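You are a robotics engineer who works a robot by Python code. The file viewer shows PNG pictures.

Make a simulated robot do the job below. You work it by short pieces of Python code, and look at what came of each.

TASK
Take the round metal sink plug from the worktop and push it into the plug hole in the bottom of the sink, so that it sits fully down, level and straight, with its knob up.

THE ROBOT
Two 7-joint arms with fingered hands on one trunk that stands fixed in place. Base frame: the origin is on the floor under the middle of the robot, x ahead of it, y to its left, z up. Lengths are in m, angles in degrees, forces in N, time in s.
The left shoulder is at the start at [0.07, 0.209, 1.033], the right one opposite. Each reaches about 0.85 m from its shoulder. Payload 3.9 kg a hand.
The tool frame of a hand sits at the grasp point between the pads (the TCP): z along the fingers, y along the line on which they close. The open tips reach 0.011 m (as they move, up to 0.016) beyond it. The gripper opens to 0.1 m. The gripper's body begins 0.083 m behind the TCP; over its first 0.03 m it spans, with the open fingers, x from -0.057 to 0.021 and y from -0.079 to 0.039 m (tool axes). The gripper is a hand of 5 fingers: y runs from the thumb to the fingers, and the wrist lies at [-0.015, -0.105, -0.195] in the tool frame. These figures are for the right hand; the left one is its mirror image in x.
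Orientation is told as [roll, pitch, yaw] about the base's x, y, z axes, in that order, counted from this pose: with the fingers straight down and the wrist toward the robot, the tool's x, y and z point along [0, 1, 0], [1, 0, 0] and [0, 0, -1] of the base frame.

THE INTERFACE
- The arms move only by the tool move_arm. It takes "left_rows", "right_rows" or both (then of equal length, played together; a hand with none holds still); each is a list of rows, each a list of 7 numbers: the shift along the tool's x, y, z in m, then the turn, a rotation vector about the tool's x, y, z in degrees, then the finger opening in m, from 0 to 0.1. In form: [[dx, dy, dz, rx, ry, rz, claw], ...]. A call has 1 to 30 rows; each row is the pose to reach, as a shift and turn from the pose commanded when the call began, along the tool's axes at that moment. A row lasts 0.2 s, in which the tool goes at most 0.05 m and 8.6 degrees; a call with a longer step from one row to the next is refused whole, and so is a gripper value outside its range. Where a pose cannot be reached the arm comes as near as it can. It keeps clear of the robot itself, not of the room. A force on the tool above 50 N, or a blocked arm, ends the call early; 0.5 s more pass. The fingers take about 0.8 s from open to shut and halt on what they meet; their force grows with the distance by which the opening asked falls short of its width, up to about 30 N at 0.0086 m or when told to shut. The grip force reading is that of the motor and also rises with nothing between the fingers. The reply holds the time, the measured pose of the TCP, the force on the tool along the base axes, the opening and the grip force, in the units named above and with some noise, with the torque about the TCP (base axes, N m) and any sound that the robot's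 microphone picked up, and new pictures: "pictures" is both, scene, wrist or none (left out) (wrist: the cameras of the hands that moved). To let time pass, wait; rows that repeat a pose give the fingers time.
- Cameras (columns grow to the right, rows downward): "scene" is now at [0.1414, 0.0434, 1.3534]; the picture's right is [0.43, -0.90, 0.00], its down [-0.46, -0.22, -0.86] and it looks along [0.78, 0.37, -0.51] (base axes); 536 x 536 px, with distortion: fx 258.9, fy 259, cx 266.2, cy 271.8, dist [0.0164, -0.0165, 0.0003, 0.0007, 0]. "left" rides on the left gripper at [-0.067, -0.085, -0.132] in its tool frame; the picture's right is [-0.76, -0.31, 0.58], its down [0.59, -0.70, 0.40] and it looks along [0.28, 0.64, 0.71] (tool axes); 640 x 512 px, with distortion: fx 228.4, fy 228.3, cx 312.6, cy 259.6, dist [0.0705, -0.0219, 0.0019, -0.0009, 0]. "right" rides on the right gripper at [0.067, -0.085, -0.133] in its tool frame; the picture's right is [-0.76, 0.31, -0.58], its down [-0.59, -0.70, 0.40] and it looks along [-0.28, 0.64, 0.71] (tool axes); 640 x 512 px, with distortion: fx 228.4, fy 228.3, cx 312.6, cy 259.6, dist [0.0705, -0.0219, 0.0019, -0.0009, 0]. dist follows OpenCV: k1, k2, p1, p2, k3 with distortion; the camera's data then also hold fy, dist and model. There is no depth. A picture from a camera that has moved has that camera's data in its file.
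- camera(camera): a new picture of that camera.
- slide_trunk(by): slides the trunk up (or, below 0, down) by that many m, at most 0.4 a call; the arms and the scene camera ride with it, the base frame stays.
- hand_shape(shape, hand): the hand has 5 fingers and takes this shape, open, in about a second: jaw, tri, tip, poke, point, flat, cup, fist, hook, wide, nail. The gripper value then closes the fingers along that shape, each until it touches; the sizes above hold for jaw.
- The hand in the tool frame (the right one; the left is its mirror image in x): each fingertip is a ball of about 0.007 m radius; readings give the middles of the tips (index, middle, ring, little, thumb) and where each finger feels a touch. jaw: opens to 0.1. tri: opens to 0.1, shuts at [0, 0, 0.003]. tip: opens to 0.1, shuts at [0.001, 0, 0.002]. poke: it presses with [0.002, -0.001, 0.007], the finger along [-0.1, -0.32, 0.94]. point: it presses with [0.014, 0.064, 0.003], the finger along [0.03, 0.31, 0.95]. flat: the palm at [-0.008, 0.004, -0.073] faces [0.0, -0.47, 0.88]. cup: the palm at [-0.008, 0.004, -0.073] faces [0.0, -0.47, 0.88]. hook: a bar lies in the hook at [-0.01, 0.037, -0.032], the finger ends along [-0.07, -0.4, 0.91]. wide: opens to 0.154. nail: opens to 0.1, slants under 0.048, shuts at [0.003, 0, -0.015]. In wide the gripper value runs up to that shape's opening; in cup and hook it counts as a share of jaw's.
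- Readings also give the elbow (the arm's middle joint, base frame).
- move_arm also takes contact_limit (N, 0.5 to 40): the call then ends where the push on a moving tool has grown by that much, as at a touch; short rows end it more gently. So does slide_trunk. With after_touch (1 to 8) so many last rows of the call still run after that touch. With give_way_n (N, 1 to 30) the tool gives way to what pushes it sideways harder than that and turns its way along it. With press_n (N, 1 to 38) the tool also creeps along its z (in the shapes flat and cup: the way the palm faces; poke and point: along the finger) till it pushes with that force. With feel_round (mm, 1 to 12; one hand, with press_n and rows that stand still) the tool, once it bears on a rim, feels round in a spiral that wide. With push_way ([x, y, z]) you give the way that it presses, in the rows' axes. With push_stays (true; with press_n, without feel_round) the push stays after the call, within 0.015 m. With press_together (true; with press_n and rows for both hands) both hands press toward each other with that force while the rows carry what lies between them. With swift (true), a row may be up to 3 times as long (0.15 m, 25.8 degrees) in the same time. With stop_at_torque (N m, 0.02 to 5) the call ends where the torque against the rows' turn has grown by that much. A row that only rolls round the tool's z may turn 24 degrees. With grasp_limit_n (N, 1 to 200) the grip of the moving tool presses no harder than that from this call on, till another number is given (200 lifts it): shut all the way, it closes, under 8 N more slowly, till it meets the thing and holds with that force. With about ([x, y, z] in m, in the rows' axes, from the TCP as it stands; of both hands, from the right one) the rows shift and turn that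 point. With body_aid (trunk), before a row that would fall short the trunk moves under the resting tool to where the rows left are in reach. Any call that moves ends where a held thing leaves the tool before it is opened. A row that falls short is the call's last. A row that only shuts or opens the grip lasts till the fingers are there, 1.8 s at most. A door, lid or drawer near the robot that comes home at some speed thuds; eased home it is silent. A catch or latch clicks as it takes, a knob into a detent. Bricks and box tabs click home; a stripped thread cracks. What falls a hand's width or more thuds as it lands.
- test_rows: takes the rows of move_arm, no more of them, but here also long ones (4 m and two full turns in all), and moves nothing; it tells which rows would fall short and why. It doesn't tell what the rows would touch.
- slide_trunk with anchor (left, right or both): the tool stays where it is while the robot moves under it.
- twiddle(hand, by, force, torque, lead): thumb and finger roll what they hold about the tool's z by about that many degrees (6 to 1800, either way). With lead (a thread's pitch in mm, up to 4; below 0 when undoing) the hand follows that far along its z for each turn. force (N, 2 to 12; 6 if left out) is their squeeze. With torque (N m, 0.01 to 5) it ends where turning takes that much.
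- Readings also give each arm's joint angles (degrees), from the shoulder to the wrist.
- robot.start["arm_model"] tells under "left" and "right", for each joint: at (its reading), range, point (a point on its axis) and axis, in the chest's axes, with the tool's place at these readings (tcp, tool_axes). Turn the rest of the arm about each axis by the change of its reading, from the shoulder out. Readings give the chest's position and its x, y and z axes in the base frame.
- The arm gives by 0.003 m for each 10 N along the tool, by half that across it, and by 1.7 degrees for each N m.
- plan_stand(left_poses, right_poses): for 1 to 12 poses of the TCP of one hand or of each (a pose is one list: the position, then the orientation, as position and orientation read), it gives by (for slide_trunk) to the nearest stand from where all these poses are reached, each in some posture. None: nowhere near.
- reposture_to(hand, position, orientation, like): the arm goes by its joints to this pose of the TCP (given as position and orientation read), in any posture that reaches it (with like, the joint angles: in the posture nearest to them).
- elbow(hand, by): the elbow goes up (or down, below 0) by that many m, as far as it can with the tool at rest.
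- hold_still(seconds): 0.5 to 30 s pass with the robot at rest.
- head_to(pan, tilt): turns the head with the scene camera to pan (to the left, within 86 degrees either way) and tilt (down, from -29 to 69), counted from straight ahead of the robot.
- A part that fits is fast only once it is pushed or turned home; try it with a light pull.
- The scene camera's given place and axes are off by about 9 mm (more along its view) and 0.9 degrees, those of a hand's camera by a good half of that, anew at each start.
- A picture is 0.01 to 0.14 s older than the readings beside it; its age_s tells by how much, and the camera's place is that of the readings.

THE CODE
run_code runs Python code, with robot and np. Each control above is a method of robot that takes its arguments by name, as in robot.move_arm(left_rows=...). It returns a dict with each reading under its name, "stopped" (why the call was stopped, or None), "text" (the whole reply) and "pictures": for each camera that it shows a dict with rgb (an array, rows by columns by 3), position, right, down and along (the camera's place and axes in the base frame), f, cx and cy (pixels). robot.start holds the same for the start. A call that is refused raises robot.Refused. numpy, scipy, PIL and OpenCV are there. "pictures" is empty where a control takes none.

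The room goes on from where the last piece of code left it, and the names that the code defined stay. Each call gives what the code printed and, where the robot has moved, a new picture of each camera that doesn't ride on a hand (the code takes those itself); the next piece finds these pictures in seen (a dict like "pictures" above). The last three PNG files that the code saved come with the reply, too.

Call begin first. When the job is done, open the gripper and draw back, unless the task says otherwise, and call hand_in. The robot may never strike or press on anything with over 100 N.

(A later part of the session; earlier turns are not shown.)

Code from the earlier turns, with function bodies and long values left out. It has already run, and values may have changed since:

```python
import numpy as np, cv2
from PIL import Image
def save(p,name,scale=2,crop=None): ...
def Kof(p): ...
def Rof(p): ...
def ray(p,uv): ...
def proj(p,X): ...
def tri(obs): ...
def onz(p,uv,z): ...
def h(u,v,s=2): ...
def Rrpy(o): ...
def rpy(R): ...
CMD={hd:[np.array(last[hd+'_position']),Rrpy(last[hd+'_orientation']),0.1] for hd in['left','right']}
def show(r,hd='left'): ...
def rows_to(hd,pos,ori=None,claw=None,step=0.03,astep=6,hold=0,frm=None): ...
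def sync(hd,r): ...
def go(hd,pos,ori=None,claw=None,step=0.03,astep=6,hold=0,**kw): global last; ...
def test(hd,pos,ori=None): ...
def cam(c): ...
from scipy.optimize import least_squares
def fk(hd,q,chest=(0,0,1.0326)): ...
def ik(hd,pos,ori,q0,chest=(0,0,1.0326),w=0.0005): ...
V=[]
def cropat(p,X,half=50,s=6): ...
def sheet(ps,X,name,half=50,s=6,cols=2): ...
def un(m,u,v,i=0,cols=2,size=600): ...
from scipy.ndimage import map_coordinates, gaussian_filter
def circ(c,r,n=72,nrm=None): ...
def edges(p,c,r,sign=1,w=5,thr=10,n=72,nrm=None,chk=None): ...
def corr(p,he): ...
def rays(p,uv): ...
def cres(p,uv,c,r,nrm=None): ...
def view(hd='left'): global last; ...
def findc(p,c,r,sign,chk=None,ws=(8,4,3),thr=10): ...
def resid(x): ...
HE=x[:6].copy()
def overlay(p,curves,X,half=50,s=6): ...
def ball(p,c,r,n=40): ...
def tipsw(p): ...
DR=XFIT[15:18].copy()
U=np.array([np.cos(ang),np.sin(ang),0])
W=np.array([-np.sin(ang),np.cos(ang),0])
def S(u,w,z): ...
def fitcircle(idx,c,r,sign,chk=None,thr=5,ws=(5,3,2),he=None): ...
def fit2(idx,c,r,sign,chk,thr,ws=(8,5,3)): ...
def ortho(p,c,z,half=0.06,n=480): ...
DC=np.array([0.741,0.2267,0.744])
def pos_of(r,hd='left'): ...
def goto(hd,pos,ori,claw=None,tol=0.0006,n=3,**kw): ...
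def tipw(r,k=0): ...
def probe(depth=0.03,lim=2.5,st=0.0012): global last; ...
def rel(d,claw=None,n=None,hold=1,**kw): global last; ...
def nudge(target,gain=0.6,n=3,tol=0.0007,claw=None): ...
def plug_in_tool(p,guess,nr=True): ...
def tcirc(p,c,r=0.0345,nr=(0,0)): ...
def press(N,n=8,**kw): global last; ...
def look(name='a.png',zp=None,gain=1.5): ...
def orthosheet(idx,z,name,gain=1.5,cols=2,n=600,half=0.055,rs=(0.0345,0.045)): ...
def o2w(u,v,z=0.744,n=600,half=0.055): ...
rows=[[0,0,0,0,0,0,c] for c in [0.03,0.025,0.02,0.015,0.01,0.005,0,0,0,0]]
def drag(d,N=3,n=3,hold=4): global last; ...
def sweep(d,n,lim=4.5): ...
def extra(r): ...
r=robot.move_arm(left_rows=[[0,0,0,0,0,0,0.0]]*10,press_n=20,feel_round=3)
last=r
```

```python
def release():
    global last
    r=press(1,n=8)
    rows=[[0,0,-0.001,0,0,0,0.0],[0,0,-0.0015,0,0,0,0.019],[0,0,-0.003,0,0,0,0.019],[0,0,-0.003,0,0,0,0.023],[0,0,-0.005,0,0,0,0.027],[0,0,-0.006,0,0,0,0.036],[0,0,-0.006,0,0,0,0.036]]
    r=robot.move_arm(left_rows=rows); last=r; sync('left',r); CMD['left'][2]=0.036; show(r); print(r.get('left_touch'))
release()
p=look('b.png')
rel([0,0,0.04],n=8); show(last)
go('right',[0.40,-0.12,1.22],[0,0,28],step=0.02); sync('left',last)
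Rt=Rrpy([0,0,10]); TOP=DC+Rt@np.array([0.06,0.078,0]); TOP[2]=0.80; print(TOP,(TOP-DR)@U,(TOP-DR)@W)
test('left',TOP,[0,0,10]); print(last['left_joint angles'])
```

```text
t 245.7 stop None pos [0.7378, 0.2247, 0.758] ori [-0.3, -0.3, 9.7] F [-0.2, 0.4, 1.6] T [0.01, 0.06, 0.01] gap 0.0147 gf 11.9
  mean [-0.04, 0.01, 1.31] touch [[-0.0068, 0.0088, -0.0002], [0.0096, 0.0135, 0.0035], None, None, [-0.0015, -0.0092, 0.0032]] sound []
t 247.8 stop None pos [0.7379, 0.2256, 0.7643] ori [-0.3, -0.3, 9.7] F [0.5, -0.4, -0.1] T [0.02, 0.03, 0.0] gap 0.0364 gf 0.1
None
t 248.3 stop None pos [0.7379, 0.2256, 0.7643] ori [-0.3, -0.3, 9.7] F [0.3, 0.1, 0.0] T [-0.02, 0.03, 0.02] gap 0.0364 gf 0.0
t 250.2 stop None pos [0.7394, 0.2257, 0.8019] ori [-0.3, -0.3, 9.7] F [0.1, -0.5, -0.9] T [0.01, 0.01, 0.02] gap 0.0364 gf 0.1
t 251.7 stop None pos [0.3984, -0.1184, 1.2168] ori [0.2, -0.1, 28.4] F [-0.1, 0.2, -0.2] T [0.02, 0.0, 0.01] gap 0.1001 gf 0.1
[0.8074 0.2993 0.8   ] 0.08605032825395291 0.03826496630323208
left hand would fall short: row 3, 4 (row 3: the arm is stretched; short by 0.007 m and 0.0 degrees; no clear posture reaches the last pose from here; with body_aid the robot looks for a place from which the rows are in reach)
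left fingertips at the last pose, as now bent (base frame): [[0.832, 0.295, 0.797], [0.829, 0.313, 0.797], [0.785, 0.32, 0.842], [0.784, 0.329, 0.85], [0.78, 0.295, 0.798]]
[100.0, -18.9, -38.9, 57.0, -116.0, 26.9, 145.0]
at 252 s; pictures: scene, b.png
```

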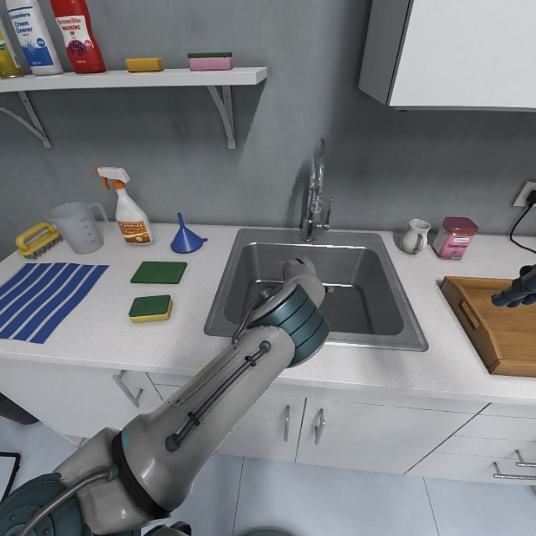

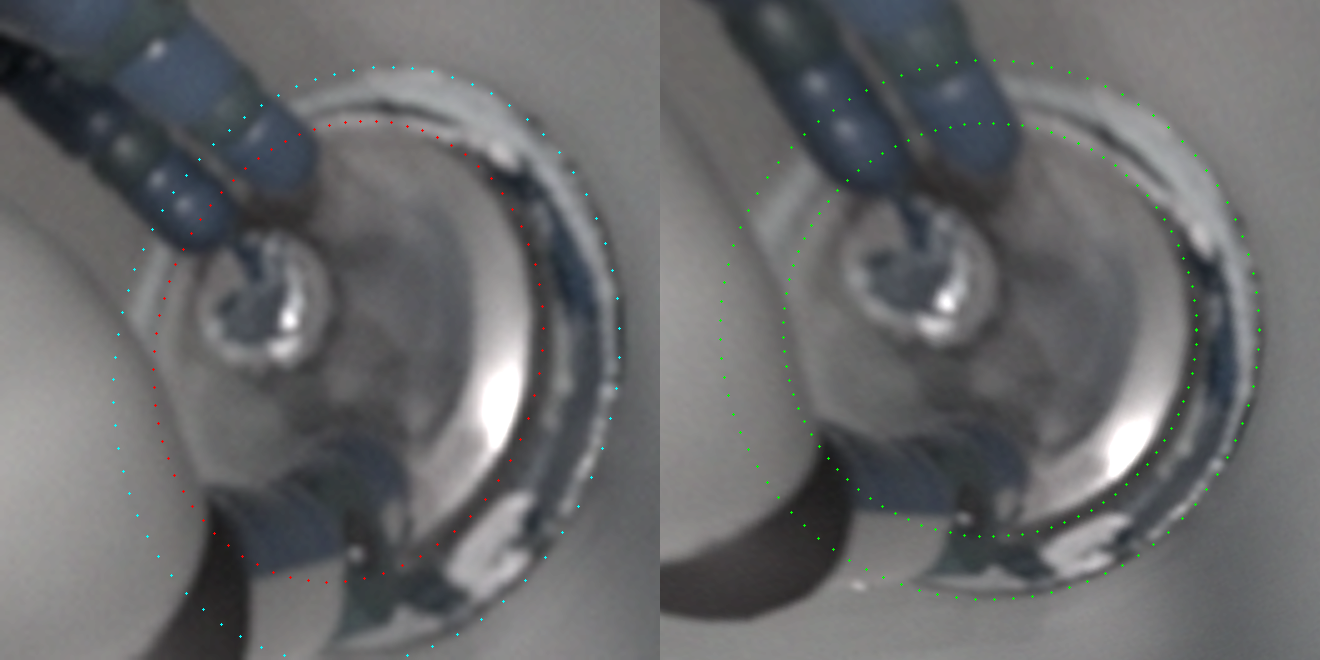

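```python
TOP=np.array([0.782,0.293,0.80]); test('left',TOP,[0,0,10])
go('left',TOP,[0,0,10],step=0.012,hold=2); print(last['left_joint angles'])
p=view(); q=corr(p,HE); print(q['position']-DC)
def avgview(n=4):
    p=view(); ims=[p['rgb'].astype(float)]+[cam('left')['rgb'].astype(float) for _ in range(n-1)]
    p['rgb']=np.mean(ims,0).round().astype(np.uint8); return p
p=avgview()
orthosheet([len(V)-1],0.744,'a.png',cols=1,n=1000,gain=1.6)
```

```text
every row is in reach
left fingertips at the last pose, as now bent (base frame): [[0.807, 0.289, 0.797], [0.803, 0.307, 0.797], [0.76, 0.314, 0.842], [0.759, 0.323, 0.85], [0.755, 0.289, 0.798]]
t 253.7 stop None pos [0.779, 0.2934, 0.8022] ori [0.3, 0.2, 10.2] F [0.2, 0.2, 0.3] T [0.03, 0.01, 0.0] gap 0.0364 gf 0.1
[84.9, -2.6, -53.7, 23.1, -126.9, 41.0, 158.9]
[-0.0234 -0.0133  0.1958]
at 255 s; pictures: scene, a.png
```

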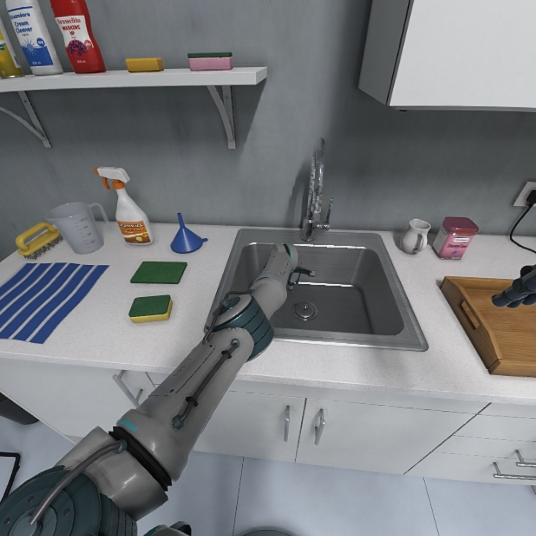

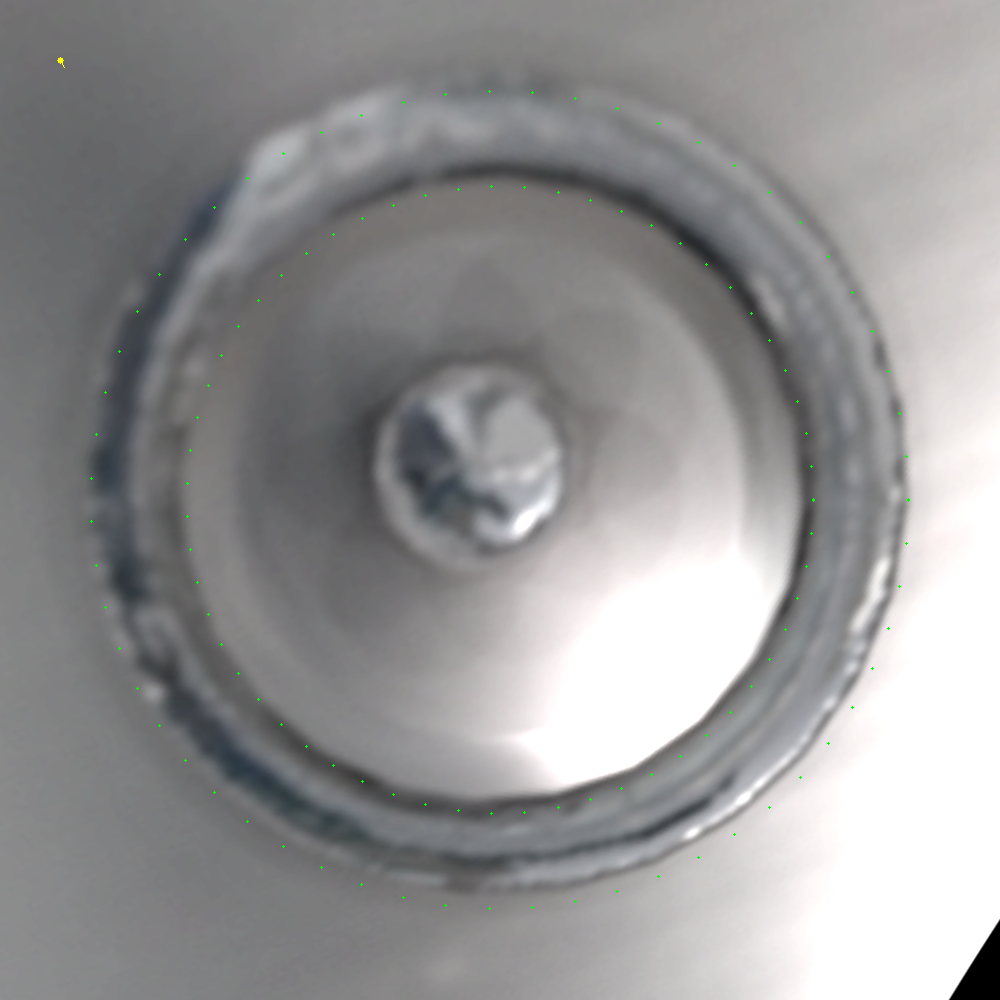

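```python
sync('left',last)
go('left',[0.738,0.229,0.80],[0,0,8],step=0.012,hold=2)
r=robot.hand_shape(shape='poke',hand='left'); last=r; sync('left',r); CMD['left'][2]=0.0
rel([0,0,-0.012],hold=4); print(last['left_fingertips'][0],tipw(last))
KT=np.array([DC[0]-0.0005,DC[1]+0.0007])
def tipnudge(xy,z,n=4,gain=0.7):
    for k in range(n):
        e=np.r_[xy,z]-tipw(last)
        if np.linalg.norm(e[:2])<0.0008 and abs(e[2])<0.002: break
        rel(e*(gain if np.linalg.norm(e)<0.005 else 1),hold=2)
    print('tip',tipw(last))
tipnudge(KT,0.780)
p=view(); q=corr(p,HE); T=tipsw(p); print(T[0])
im=overlay(q,[(ball(q,T[0],0.007),(255,255,0)),(circ([T[0][0],T[0][1],0.7635],0.0105,40),(0,255,0)),(circ(DC,0.045),(0,255,255))],DC+[0,0,0.01],66,7)
Image.fromarray(np.clip(im*1.5,0,255).astype(np.uint8)).save('a.png')
```

```text
t 256.7 stop None pos [0.7393, 0.2296, 0.7995] ori [-0.3, -0.2, 8.0] F [1.0, 1.2, 0.5] T [0.02, 0.01, 0.01] gap 0.0366 gf 0.1
[-0.0035, 0.0017, 0.0002] [0.741  0.2256 0.786 ]
tip [0.7404 0.2272 0.7818]
[0.7404 0.2272 0.7816]
at 261 s; pictures: scene, a.png
```

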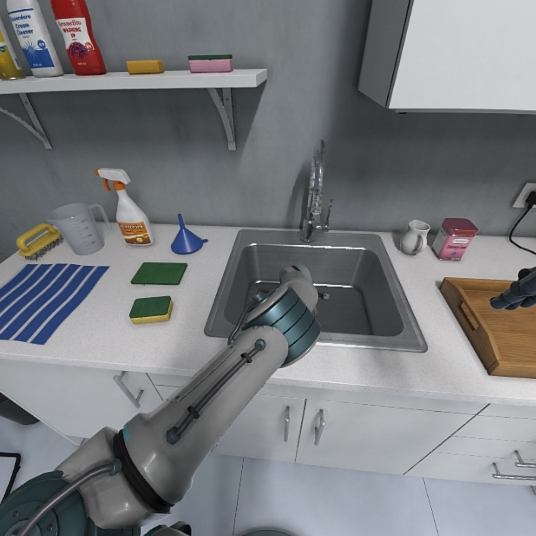

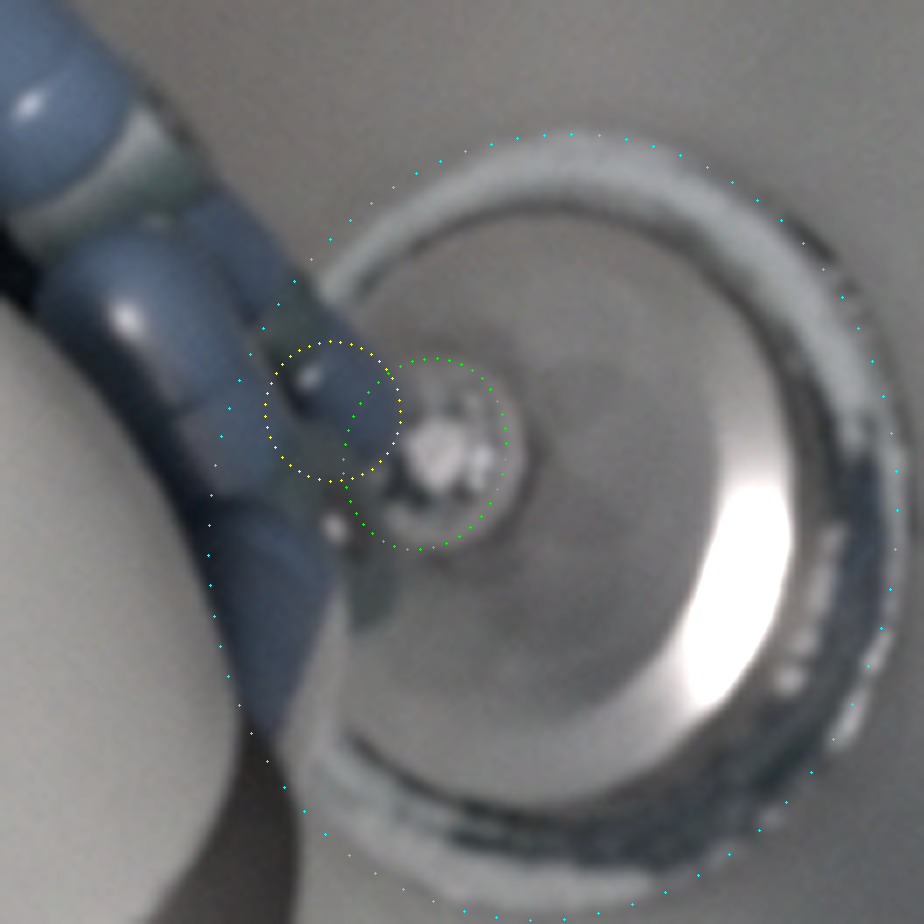

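```python
r=probe(0.016,lim=2.0,st=0.0008); print(r.get('left_touch'))
if r['stopped']:
    for N in (8,16,26):
        r=press(N,n=8,push_way=[0,0,1]); print('   tip',tipw(r),extra(r))
        if np.hypot(*r['left_mean force'][:2])>0.35*N+1: break
    p=look('a.png')
```

```text
PROBE tip [0.7412 0.2281 0.7744] bottom 0.7674 stopped in row 11 (left hand): the force on the tool changed by as much as was asked; the commanded pose now lies on the row's line, as far along as the tool got [0.0, 0.2, 0.1]
[[-0.0055, 0.0046, 0.0074], None, None, None, None]
t 265.3 stop None pos [0.7392, 0.2303, 0.7739] ori [-0.4, -0.5, 8.1] F [-0.5, -1.4, 7.3] T [-0.06, -0.05, -0.01] gap 0.0001 gf 0.0
  mean [0.55, 0.25, 6.98] touch [[-0.0062, 0.0042, 0.0082], None, None, None, None] sound []
   tip [0.7407 0.2279 0.7739] ["left joints allow a turn about the tool's z of: [40.0, -10.0]"]
t 267.1 stop None pos [0.7396, 0.2304, 0.7737] ori [-0.3, -0.9, 8.0] F [-1.1, -0.1, 16.1] T [-0.04, -0.09, 0.01] gap 0.0001 gf 0.1
  mean [-0.01, 0.72, 14.44] touch [[-0.0065, 0.0036, 0.0077], None, None, None, None] sound []
   tip [0.7399 0.2275 0.7738] ["left joints allow a turn about the tool's z of: [40.0, -10.0]"]
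t 269.2 stop None pos [0.7422, 0.2315, 0.7734] ori [-0.2, -1.3, 7.9] F [2.7, 2.9, 25.1] T [-0.13, -0.04, 0.01] gap 0.0001 gf 0.0
  mean [0.1, 2.01, 23.55] touch [[-0.006, 0.0009, 0.0071], None, None, None, None] sound []
   tip [0.741  0.228  0.7747] ["left joints allow a turn about the tool's z of: [40.0, -10.0]"]
t 269.8 stop None pos [0.7427, 0.2316, 0.7731] ori [-0.2, -1.3, 7.9] F [3.2, 2.4, 24.9] T [-0.13, -0.07, 0.01] gap 0.0001 gf 0.1
at 270 s; pictures: scene, a.png
```

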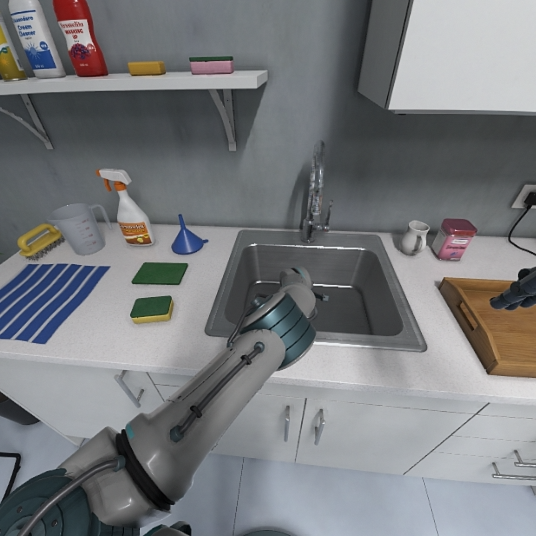

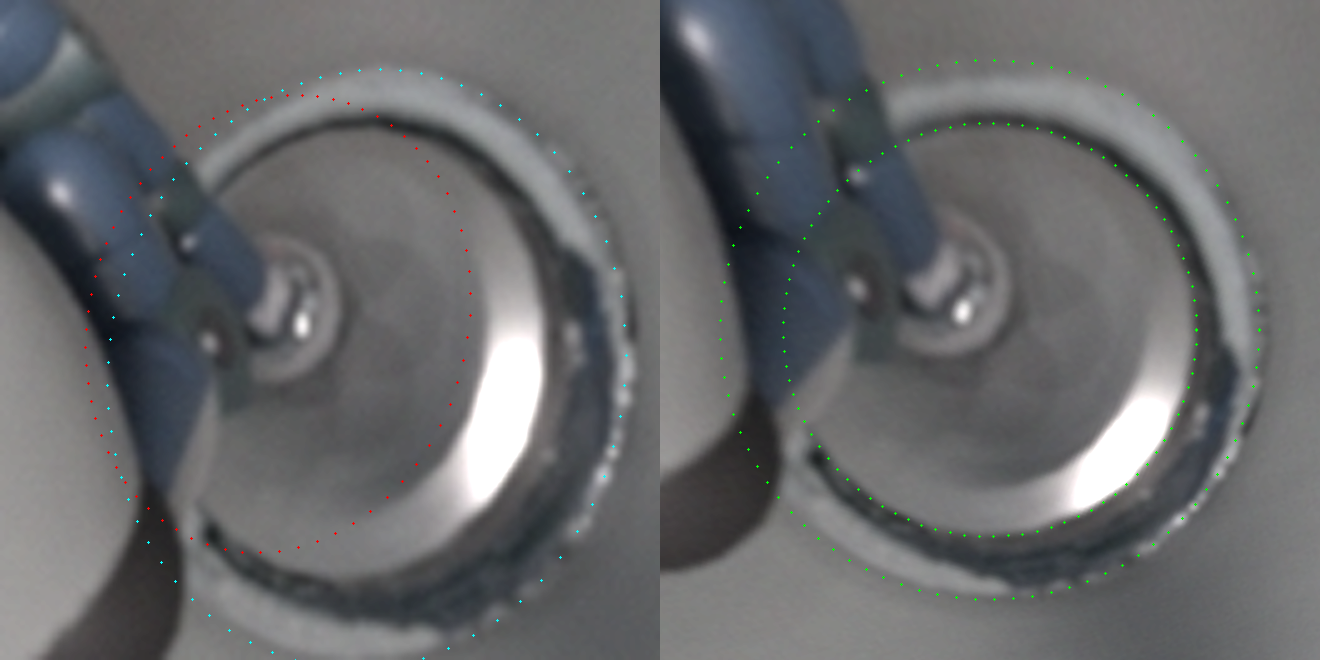

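```python
r=press(8,n=6,push_way=[0,0,1])
rel([0,0,0.028],n=3,hold=2); show(last)
go('left',TOP+[0,0,0.003],[0,0,10],step=0.012,hold=2); print(last['left_joint angles'])
p=avgview(); print(corr(p,HE)['position']-DC)
orthosheet([len(V)-1],0.744,'a.png',cols=1,n=1000,gain=1.4)
```

```text
t 271.5 stop None pos [0.7397, 0.2319, 0.7735] ori [-0.3, -0.4, 8.1] F [1.4, 0.1, 7.2] T [-0.07, -0.02, 0.0] gap 0.0001 gf 0.1
  mean [2.44, 0.6, 11.97] touch [[-0.0059, 0.0022, 0.0068], None, None, None, None] sound []
t 272.6 stop None pos [0.7387, 0.2305, 0.7973] ori [-0.3, 0.0, 8.1] F [0.0, 0.7, 0.2] T [0.02, 0.02, 0.0] gap 0.0001 gf 0.1
t 274.6 stop None pos [0.7823, 0.293, 0.8025] ori [0.1, 0.0, 10.0] F [0.2, -0.8, 0.3] T [0.0, 0.02, -0.03] gap 0.0001 gf 0.0
[83.1, -1.4, -55.9, 19.7, -125.7, 41.4, 160.2]
[-0.0237 -0.0144  0.1964]
at 275 s; pictures: scene, a.png
```

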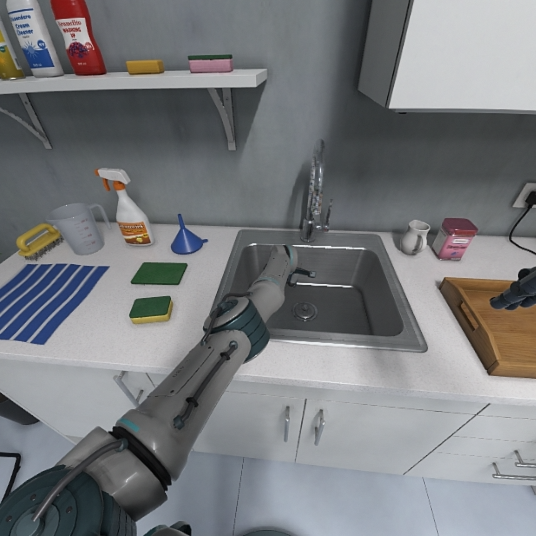

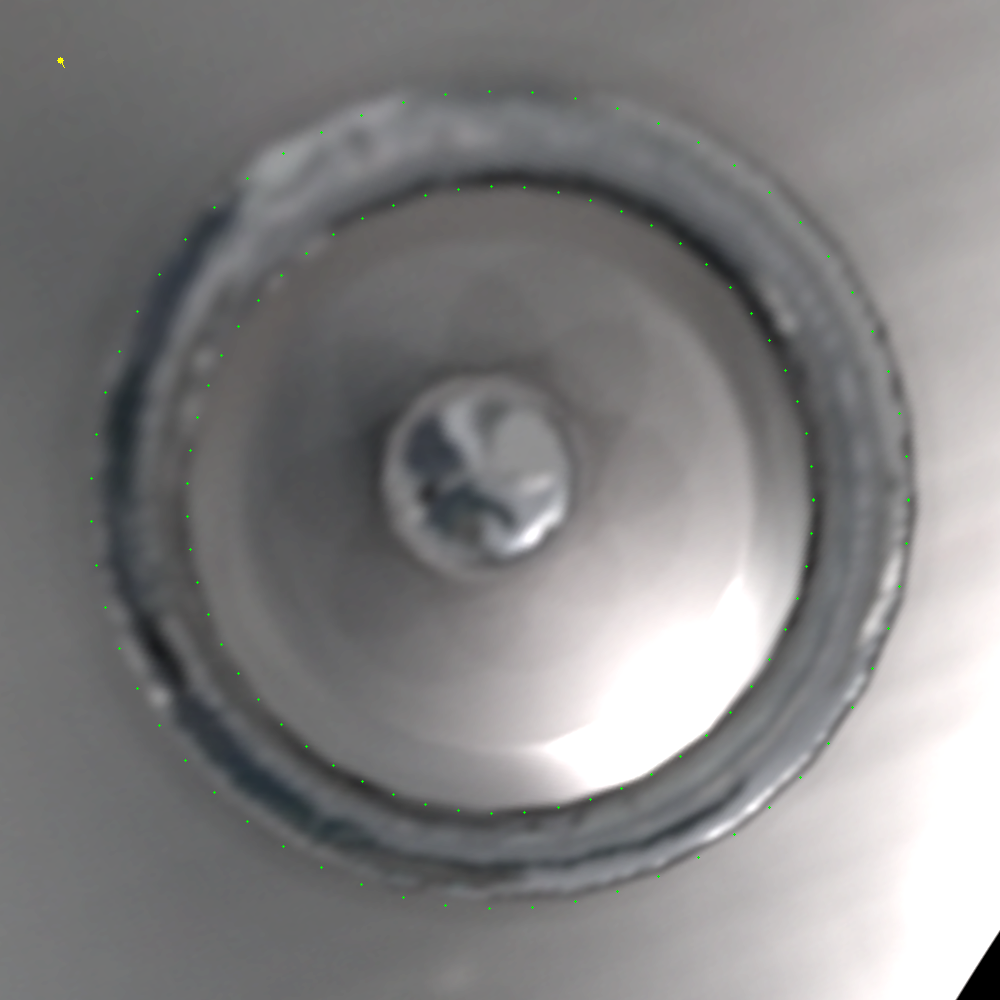

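```python
def topoffset(p,name=None):
    q=corr(p,HE); n=1000;half=0.055;m=(n-1)/2;mm=half/m*1000
    o=ortho(q,DC,0.744,half,n); g=gaussian_filter(o.astype(float).mean(2),2)
    def ring(c,r,w,mode):
        for it in range(3):
            pts=[]
            for a in np.linspace(0,2*np.pi,180,endpoint=False):
                d=np.array([np.cos(a),np.sin(a)]); s=np.arange(r-w,r+w,0.5); P_=c+s[:,None]*d
                v=map_coordinates(g,[P_[:,1],P_[:,0]],order=1); gr=np.gradient(v,s)
                sc=-gr if mode=='fall' else np.abs(gr); k=sc.argmax()
                if sc[k]>0.45 and 1<k<len(s)-2: pts.append(P_[k])
            pts=np.array(pts); f=least_squares(lambda y:np.linalg.norm(pts-y[:2],axis=1)-y[2],np.r_[c,r],loss='cauchy',f_scale=2); c=f.x[:2];r=f.x[2];w=max(9,w*0.6)
        return c,r,pts
    cp,rp,pp=ring(np.array([m,m]),310,22,'fall'); cf,rf,pf=ring(np.array([m+3,m-8]),411,14,'abs')
    d=(cp-cf)*mm; print('plug r',round(rp*mm,1),'flange r',round(rf*mm,1),'offset x,y mm',np.round([-d[1],-d[0]],2),len(pp),len(pf))
    if name:
        o=np.clip(o*1.3,0,255).astype(np.uint8).copy()
        for c,r,col in((cp,rp,(255,0,0)),(cf,rf,(0,255,0))):
            for a in np.linspace(0,2*np.pi,90): cv2.circle(o,(int(round(c[0]+r*np.cos(a))),int(round(c[1]+r*np.sin(a)))),1,col,-1)
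            cv2.circle(o,(int(c[0]),int(c[1])),3,col,-1)
        Image.fromarray(o).save(name)
    return np.array([-d[1],-d[0]])/1000
tops=[i for i,p in enumerate(V) if p['hand']=='left' and np.linalg.norm(p['tp']-TOP)<0.008]; print(tops)
for i in tops: topoffset(V[i],'a.png')
```

```text
[45, 46, 49]
plug r 34.1 flange r 44.7 offset x,y mm [-1.22  1.21] 159 157
plug r 34.1 flange r 44.7 offset x,y mm [-1.2   1.25] 157 159
plug r 34.2 flange r 44.8 offset x,y mm [-1.57  1.31] 164 159
at 275 s; pictures: a.png
```

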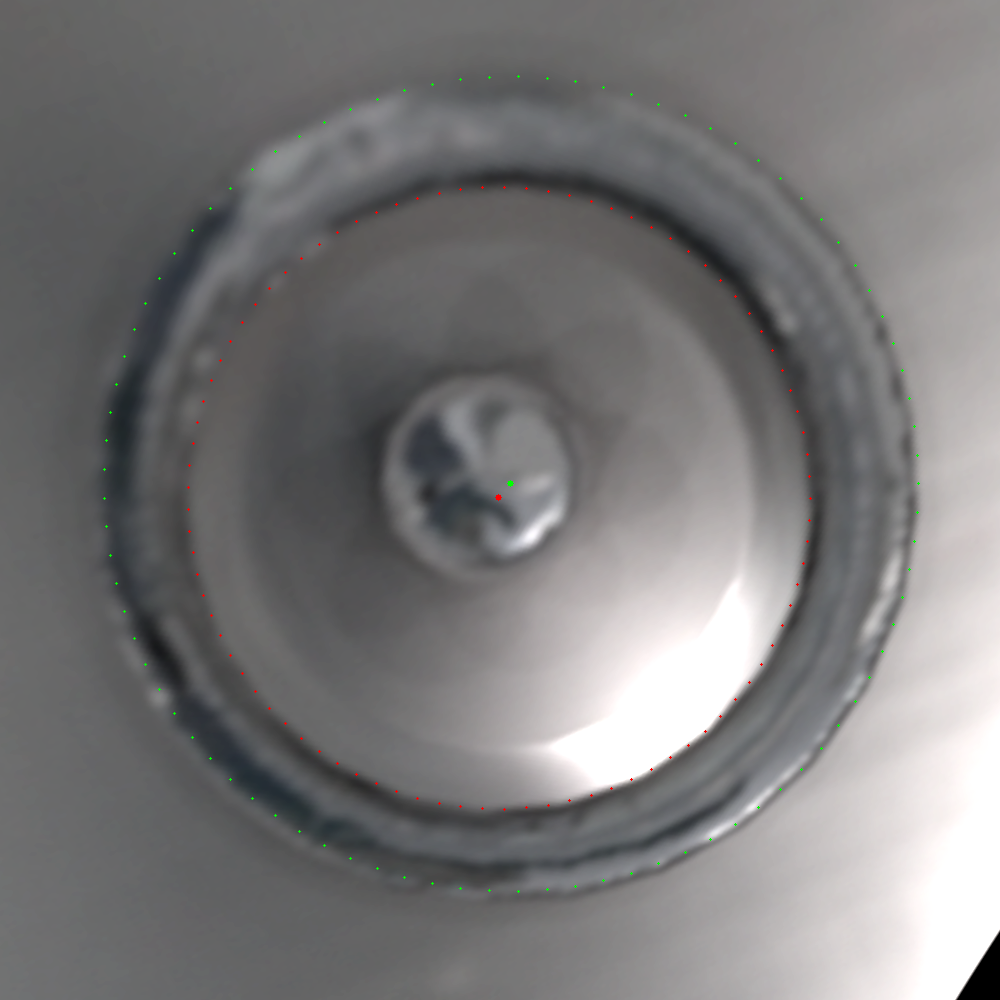

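```python
sync('left',last)
go('left',[0.739,0.229,0.797],[0,0,8],step=0.012,hold=2); sync('left',last)
tipnudge(np.array([0.7400,0.2275]),0.780)
r=probe(0.016,lim=2.0,st=0.0008)
r=press(3,n=6,push_way=[0,0,1]); print(tipw(r))
pA=avgview(3)
def orth(p,n=800,half=0.055): return gaussian_filter(ortho(corr(p,HE),DC,0.744,half,n).astype(np.float32).mean(2),1.5)
def shift(a,b,mask):
    best=None
    f=lambda d:((lambda w:(w-w.mean())-(a[mask]-a[mask].mean()))(map_coordinates(b,[np.nonzero(mask)[0]+d[1],np.nonzero(mask)[1]+d[0]],order=1)))
    cands=[(np.sum(np.abs(f((i,j)))),i,j) for i in range(-30,31,6) for j in range(-30,31,6)]; _,i,j=min(cands)
    return least_squares(f,[i+.1,j+.1],loss='soft_l1',f_scale=3,diff_step=None,x_scale=1).x
n=800;mm=55/399.5;yy,xx=np.mgrid[:n,:n];rr=np.hypot(xx-399.5,yy-399.5)*mm;an=np.degrees(np.arctan2(-(yy-399.5),xx-399.5));sub=(xx%2==0)&(yy%2==0)
MP=(rr>24)&(rr<35)&(an>-130)&(an<105)&sub; MF=(rr>41.5)&(rr<49)&(an>-130)&(an<105)&sub
def moved(pA,pB):
    a,b=orth(pA),orth(pB); dp=shift(a,b,MP)*mm; df=shift(a,b,MF)*mm; d=dp-df
    print('plug',-dp[::-1].round(2),'flange',-df[::-1].round(2),'rel x,y',-d[::-1].round(2)); return -d[::-1]
def dragp(d,N=3):
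    global last
    dd=CMD['left'][1].T@np.array([d[0],d[1],0.]); rows=[[*map(float,dd*(i+1)/3),0,0,0,0.0] for i in range(3)]; rows+=[rows[-1]]*3
    r=robot.move_arm(left_rows=rows,press_n=N,push_way=[0,0,1]); last=r; sync('left',r); print(r['left_position'],r.get('left_mean force'),r.get('left_touch')[0] if r.get('left_touch') else None)
dragp([0.0015,-0.0008]); pB=avgview(3); moved(pA,pB)
orthosheet([len(V)-2,len(V)-1],0.744,'a.png')
```

```text
t 277.0 stop None pos [0.7393, 0.2295, 0.7952] ori [-0.3, 0.0, 7.8] F [0.6, 0.4, 0.6] T [0.03, 0.02, -0.02] gap 0.0001 gf 0.1
tip [0.74   0.2274 0.7803]
PROBE tip [0.74   0.2282 0.7749] bottom 0.7679 stopped in row 11 (left hand): the force on the tool changed by as much as was asked; the commanded pose now lies on the row's line, as far along as the tool got [0.0, 0.3, 0.3]
t 283.3 stop None pos [0.7384, 0.2315, 0.775] ori [-0.3, -0.1, 7.8] F [-1.4, -0.1, 3.1] T [0.02, -0.03, 0.0] gap 0.0001 gf 0.1
  mean [-0.32, 0.19, 2.64] touch [[-0.0048, 0.005, 0.0083], None, None, None, None] sound []
[0.7402 0.2281 0.7747]
[0.7395, 0.2295, 0.7751] [-0.32, 0.41, 3.25] [-0.0052, 0.0055, 0.0083]
plug [ 0.57 -0.18] flange [ 0.52 -0.18] rel x,y [ 0.06 -0.  ]
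at 286 s; pictures: scene, a.png
```

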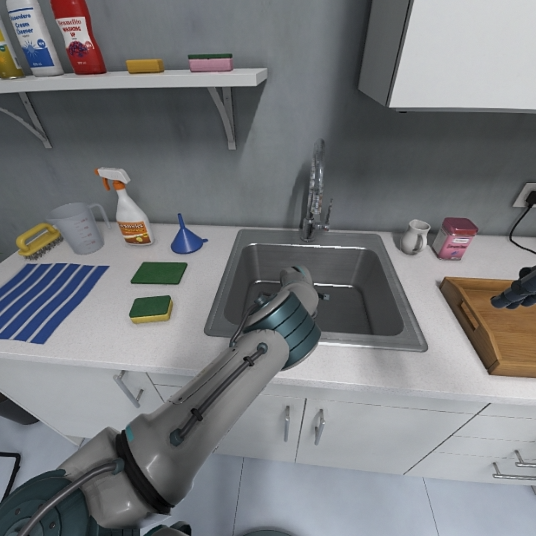

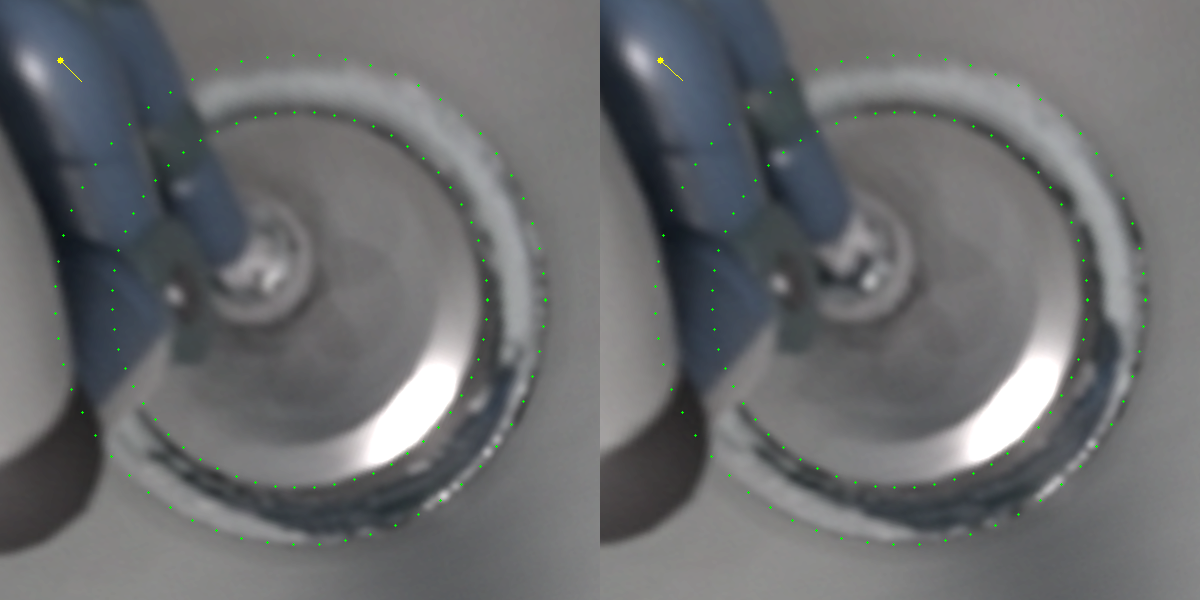

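```python
want=np.array([1.35,-0.8]); got=np.zeros(2)
for k in range(7):
    e=want-got
    if np.linalg.norm(e)<0.55 or e@want<0: break
    dragp(e/np.linalg.norm(e)*0.0009)
    pB=avgview(2); got=moved(pA,pB)
    F=np.array(last['left_mean force']); print('   F',F)
    if np.hypot(*F[:2])>3.2: break
orthosheet([len(V)-1],0.744,'a.png',cols=1,n=800)
```

```text
[0.7387, 0.2297, 0.7731] [-0.32, 0.0, 2.19] [-0.0063, 0.0009, 0.0067]
plug [ 1.43 -0.16] flange [ 1.07 -0.12] rel x,y [ 0.36 -0.05]
   F [-1.41 -0.53  4.93]
[0.7404, 0.2295, 0.7731] [0.21, 0.24, 2.87] [-0.0071, -0.0002, 0.0065]
plug [0.38 0.12] flange [-0.07  0.08] rel x,y [0.46 0.04]
   F [ 0.06 -0.12  0.54]
[0.7393, 0.2293, 0.7753] [-0.77, 0.02, 3.43] [-0.0045, 0.0069, 0.008]
plug [ 0.74 -0.35] flange [-0.06 -0.47] rel x,y [0.8  0.12]
   F [-0.48  0.07  3.1 ]
[0.7409, 0.2283, 0.7731] [0.2, -0.13, 0.79] [-0.0072, -0.0018, 0.0054]
plug [ 1.27 -0.73] flange [ 0.45 -0.9 ] rel x,y [0.82 0.17]
   F [-0.81 -0.62  2.06]
[0.741, 0.2273, 0.7757] [-0.2, 0.18, 2.93] [-0.0054, 0.0053, 0.0086]
plug [ 1.29 -0.37] flange [ 0.09 -0.49] rel x,y [1.2  0.11]
   F [-0.47 -0.11  2.04]
[0.7415, 0.2251, 0.7723] [0.37, 0.29, 1.72] None
plug [1.2 0.2] flange [ 0.06 -0.02] rel x,y [1.13 0.22]
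   F [-0.46  0.03  1.02]
[0.7419, 0.2245, 0.774] [0.2, 0.25, 2.74] None
plug [ 2.   -0.95] flange [ 0.78 -1.41] rel x,y [1.22 0.46]
   F [-0.25 -0.16  0.65]
at 301 s; pictures: scene, a.png
```

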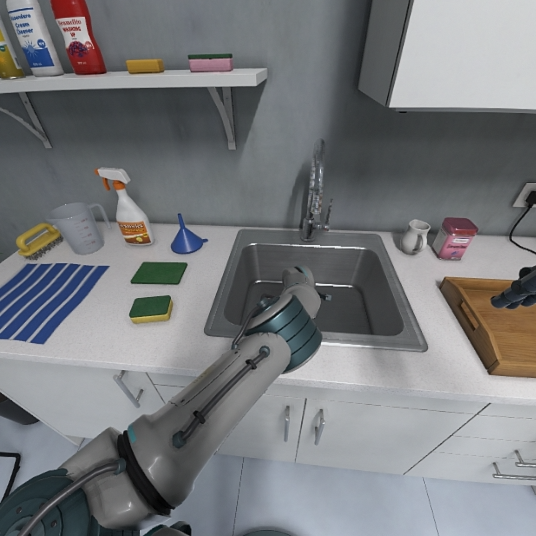

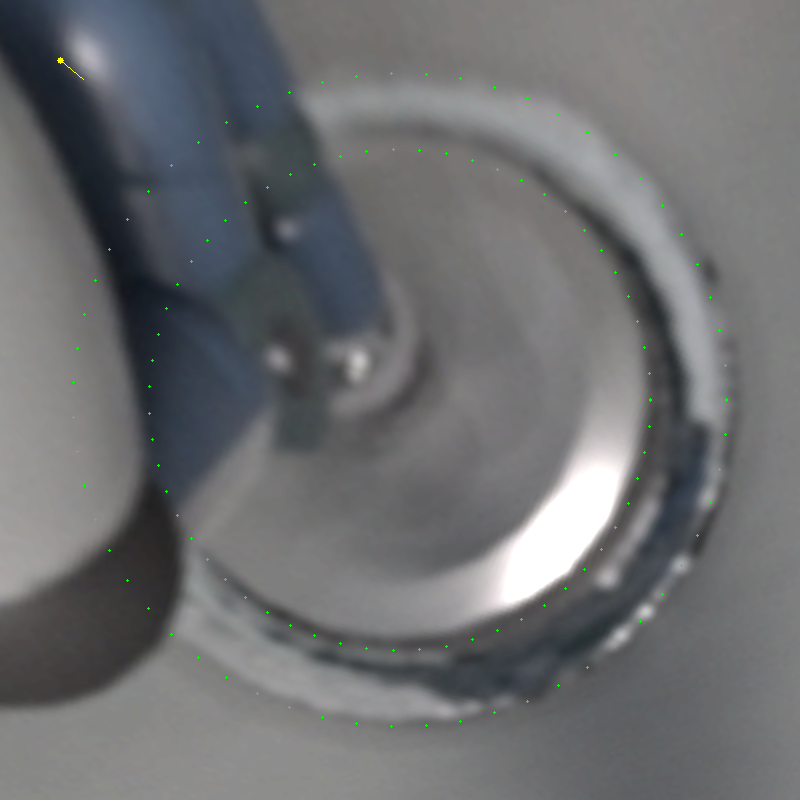

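```python
def totop():
    rel([0,0,0.799-pos_of(last)[2]],n=3,hold=1)
    go('left',TOP+[0,0,0.003],[0,0,10],step=0.012,hold=2)
    p=avgview(); return topoffset(p,'a.png')
off=totop()
```

```text
t 304.2 stop None pos [0.7833, 0.2936, 0.8036] ori [0.0, 0.1, 9.7] F [1.2, -0.8, 0.4] T [0.0, 0.02, -0.03] gap 0.0001 gf 0.0
plug r 33.9 flange r 44.8 offset x,y mm [0.16 0.66] 164 115
at 305 s; pictures: scene, a.png
```

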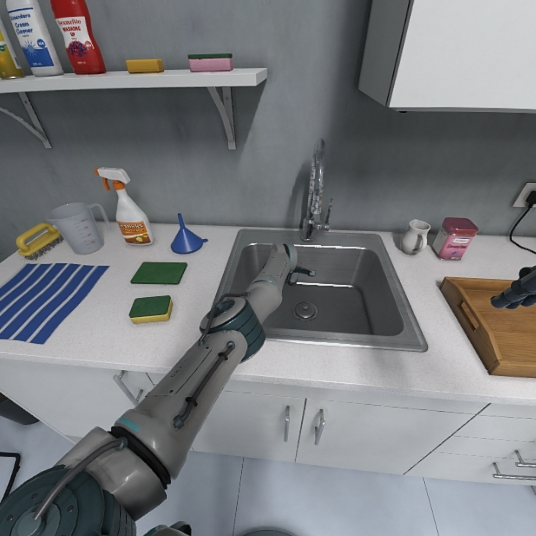

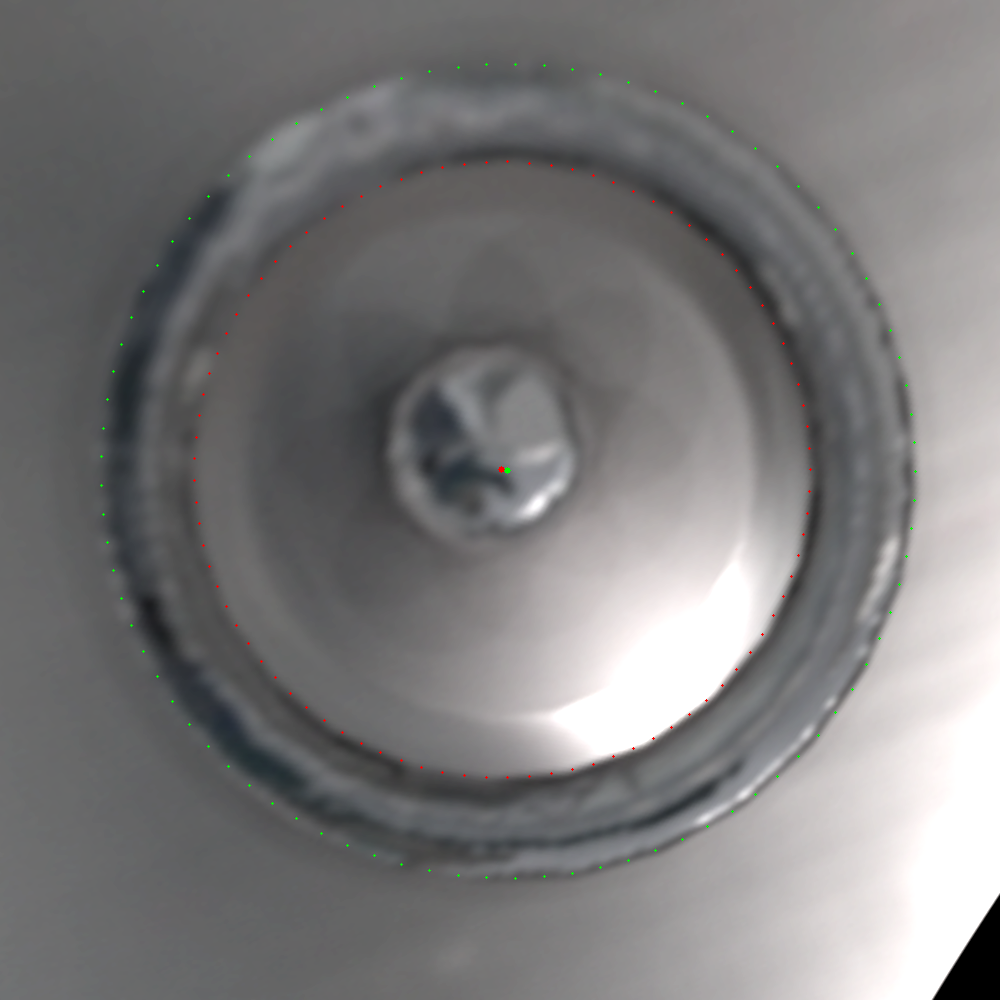

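```python
sync('left',last)
go('left',[0.740,0.229,0.797],[0,0,8],step=0.012,hold=2); sync('left',last)
tipnudge(np.array([0.7412,0.2268]),0.780)
r=probe(0.016,lim=2.0,st=0.0008)
if r['stopped']:
    for N in (10,22):
        r=press(N,n=8,push_way=[0,0,1]); print('   tip',tipw(r),extra(r))
        if np.hypot(*r['left_mean force'][:2])>0.35*N+1: break
    r=press(8,n=6,push_way=[0,0,1])
off=totop()
```

```text
t 306.7 stop None pos [0.74, 0.2288, 0.7948] ori [0.2, -0.1, 8.3] F [0.0, 0.9, -0.5] T [-0.01, 0.02, 0.01] gap 0.0001 gf 0.0
tip [0.7418 0.2271 0.7791]
PROBE tip [0.7427 0.2279 0.7746] bottom 0.7676 stopped in row 11 (left hand): the force on the tool changed by as much as was asked; the commanded pose now lies on the row's line, as far along as the tool got [0.7, -1.2, 1.3]
t 313.4 stop None pos [0.7392, 0.2314, 0.7732] ori [0.2, -0.6, 8.1] F [0.2, 0.4, 10.1] T [-0.06, -0.05, 0.01] gap 0.0001 gf 0.0
  mean [0.6, 0.27, 8.25] touch [[-0.006, 0.0045, 0.0081], None, None, None, None] sound []
   tip [0.7406 0.229  0.7736] ["left joints allow a turn about the tool's z of: [40.0, -10.0]"]
t 315.2 stop None pos [0.7416, 0.2318, 0.7747] ori [0.3, -1.2, 8.2] F [0.7, 1.4, 22.8] T [-0.12, -0.09, 0.01] gap 0.0001 gf 0.1
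  mean [0.66, 1.45, 19.87] touch [[-0.0057, 0.0024, 0.0064], None, None, None, None] sound []
   tip [0.7428 0.229  0.7755] ["left joints allow a turn about the tool's z of: [40.0, -10.0]"]
t 316.9 stop None pos [0.7398, 0.2301, 0.7751] ori [0.2, -0.5, 8.2] F [0.3, 0.9, 8.1] T [-0.04, -0.02, 0.01] gap 0.0001 gf 0.0
  mean [-1.24, 0.26, 11.05] touch [[-0.0049, 0.0048, 0.0075], None, None, None, None] sound []
t 319.9 stop None pos [0.7802, 0.2946, 0.8019] ori [-0.1, -0.1, 9.8] F [-0.6, -0.4, 0.1] T [-0.02, 0.02, -0.01] gap 0.0001 gf 0.1
plug r 33.8 flange r 44.6 offset x,y mm [-0.54  0.86] 166 157
at 320 s; pictures: scene, a.png
```

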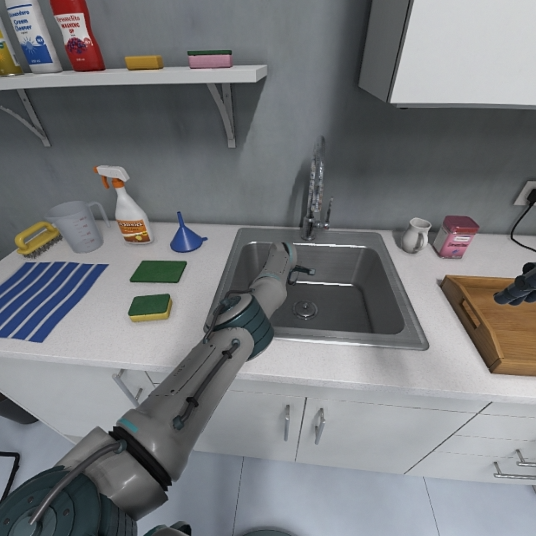

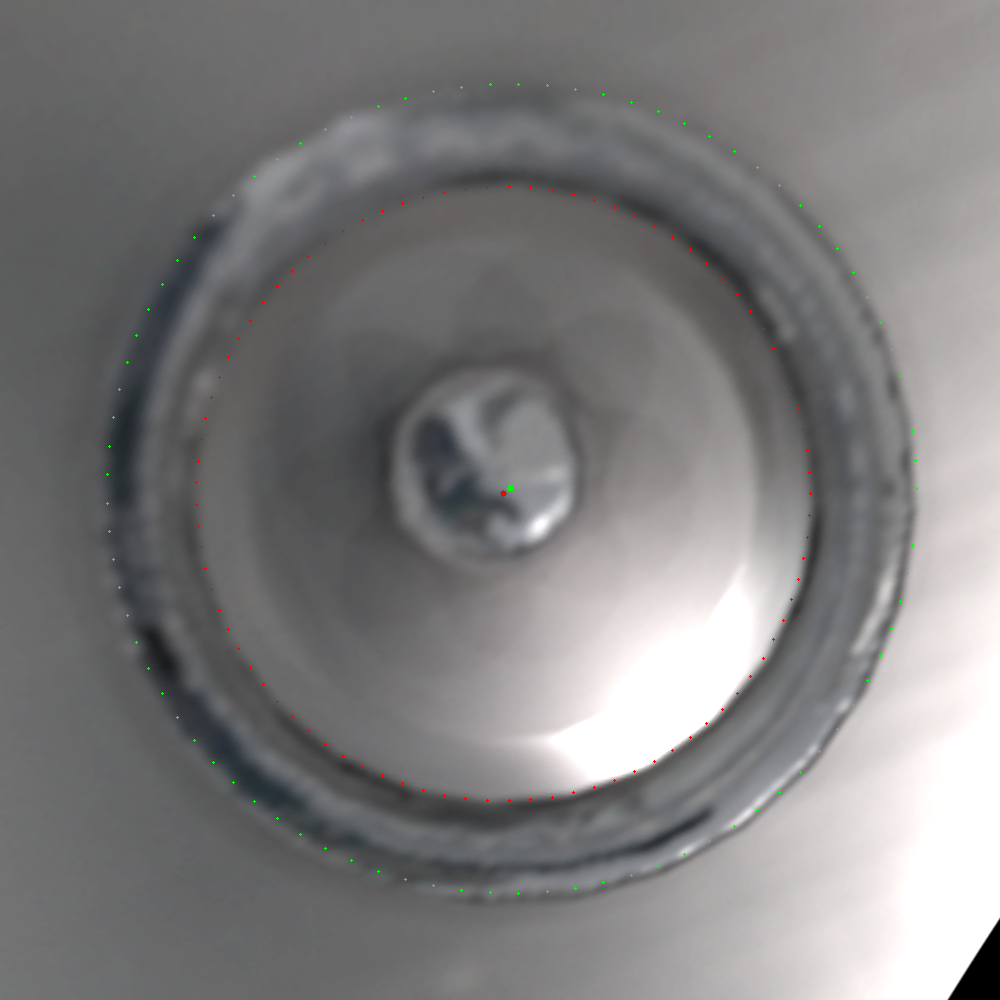

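```python
sync('left',last); print(last['left_joint angles'],last['left_elbow'])
for yaw in (0,-10):
    way=[(S(-0.03,0.08,0.83),[0,0,yaw]),(S(-0.06,0.10,0.88),[0,0,yaw]),(S(-0.08,0.12,1.0),[0,0,yaw]),(np.array([0.52,0.36,1.06]),[0,0,yaw])]
    print(yaw,robot.test_rows(left_rows=[rows_to('left',pos,ori,step=9,astep=900)[0][-1] for pos,ori in way])['text'])
```

```text
[85.2, -2.8, -55.0, 23.6, -124.2, 41.3, 157.4] [0.3546, 0.2208, 1.0868]
0 every row is in reach
left fingertips at the last pose, as now bent (base frame): [[0.524, 0.358, 1.059], [0.51, 0.37, 1.091], [0.505, 0.384, 1.1], [0.506, 0.395, 1.107], [0.519, 0.355, 1.098]]
-10 every row is in reach
left fingertips at the last pose, as now bent (base frame): [[0.523, 0.357, 1.059], [0.512, 0.371, 1.091], [0.509, 0.386, 1.1], [0.512, 0.397, 1.107], [0.518, 0.355, 1.098]]
at 320 s; pictures: scene
```

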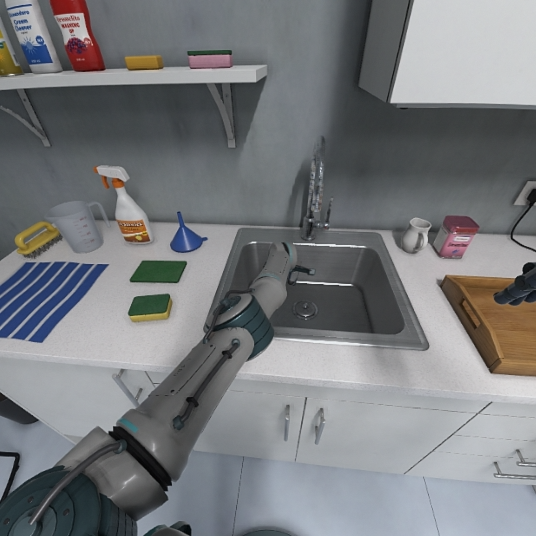

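```python
way=[(S(-0.03,0.08,0.83),[0,0,0]),(S(-0.06,0.10,0.88),[0,0,0]),(S(-0.08,0.12,1.0),[0,0,0]),(np.array([0.52,0.36,1.06]),[0,0,0])]
for pos,ori in way:
    r=go('left',pos,ori,step=0.018,astep=4); print('  ',r['left_joint angles'],r['left_elbow'])
    if r['stopped']: break
else:
    r=robot.hand_shape(shape='jaw',hand='left'); last=r; sync('left',r)
    r=go('left',pos_of(r),claw=0.1,hold=4)
p=view(); pr=cam('right'); ps=cam('scene')
Image.fromarray(np.clip(np.hstack([cropat(corr(p,HE),DC,40,6)[0],cropat(pr,DC,30,8)[0],cropat(ps,DC,24,10)[0]])*1.4,0,255).astype(np.uint8)).save('a.png'); save(ps,'b.png',2)
```

```text
t 322.1 stop None pos [0.6847, 0.2936, 0.8296] ori [-0.1, -0.3, 0.2] F [0.4, -1.0, -0.2] T [0.0, 0.0, 0.01] gap 0.0001 gf 0.0
   [116.2, -7.1, -25.2, 76.5, -100.4, 27.1, 99.2] [0.3412, 0.1876, 1.2296]
t 323.4 stop None pos [0.6499, 0.2986, 0.8796] ori [-0.1, -0.4, -0.3] F [-0.1, -0.9, 0.1] T [0.02, 0.0, -0.01] gap 0.0001 gf 0.0
   [127.5, -8.2, -24.7, 88.7, -100.6, 29.0, 94.1] [0.3156, 0.1786, 1.2829]
t 325.2 stop None pos [0.6228, 0.3105, 1.0001] ori [-0.1, -0.4, -0.2] F [-0.1, -0.3, -0.6] T [0.01, -0.01, 0.0] gap 0.0001 gf 0.1
   [143.1, -12.6, -30.4, 94.8, -120.5, 40.8, 106.3] [0.2622, 0.1622, 1.3437]
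t 327.2 stop None pos [0.5215, 0.3594, 1.0591] ori [-0.2, -0.4, -0.2] F [0.2, 0.5, 0.3] T [0.02, -0.01, -0.03] gap 0.0001 gf 0.0
   [160.8, -11.8, -36.5, 111.2, -128.2, 47.7, 96.4] [0.1827, 0.1675, 1.3907]
t 329.3 stop None pos [0.522, 0.3586, 1.0617] ori [-0.1, -0.3, -0.2] F [0.0, -0.7, 0.3] T [0.03, 0.02, 0.01] gap 0.0989 gf 0.0
at 330 s; pictures: scene, a.png, b.png
```

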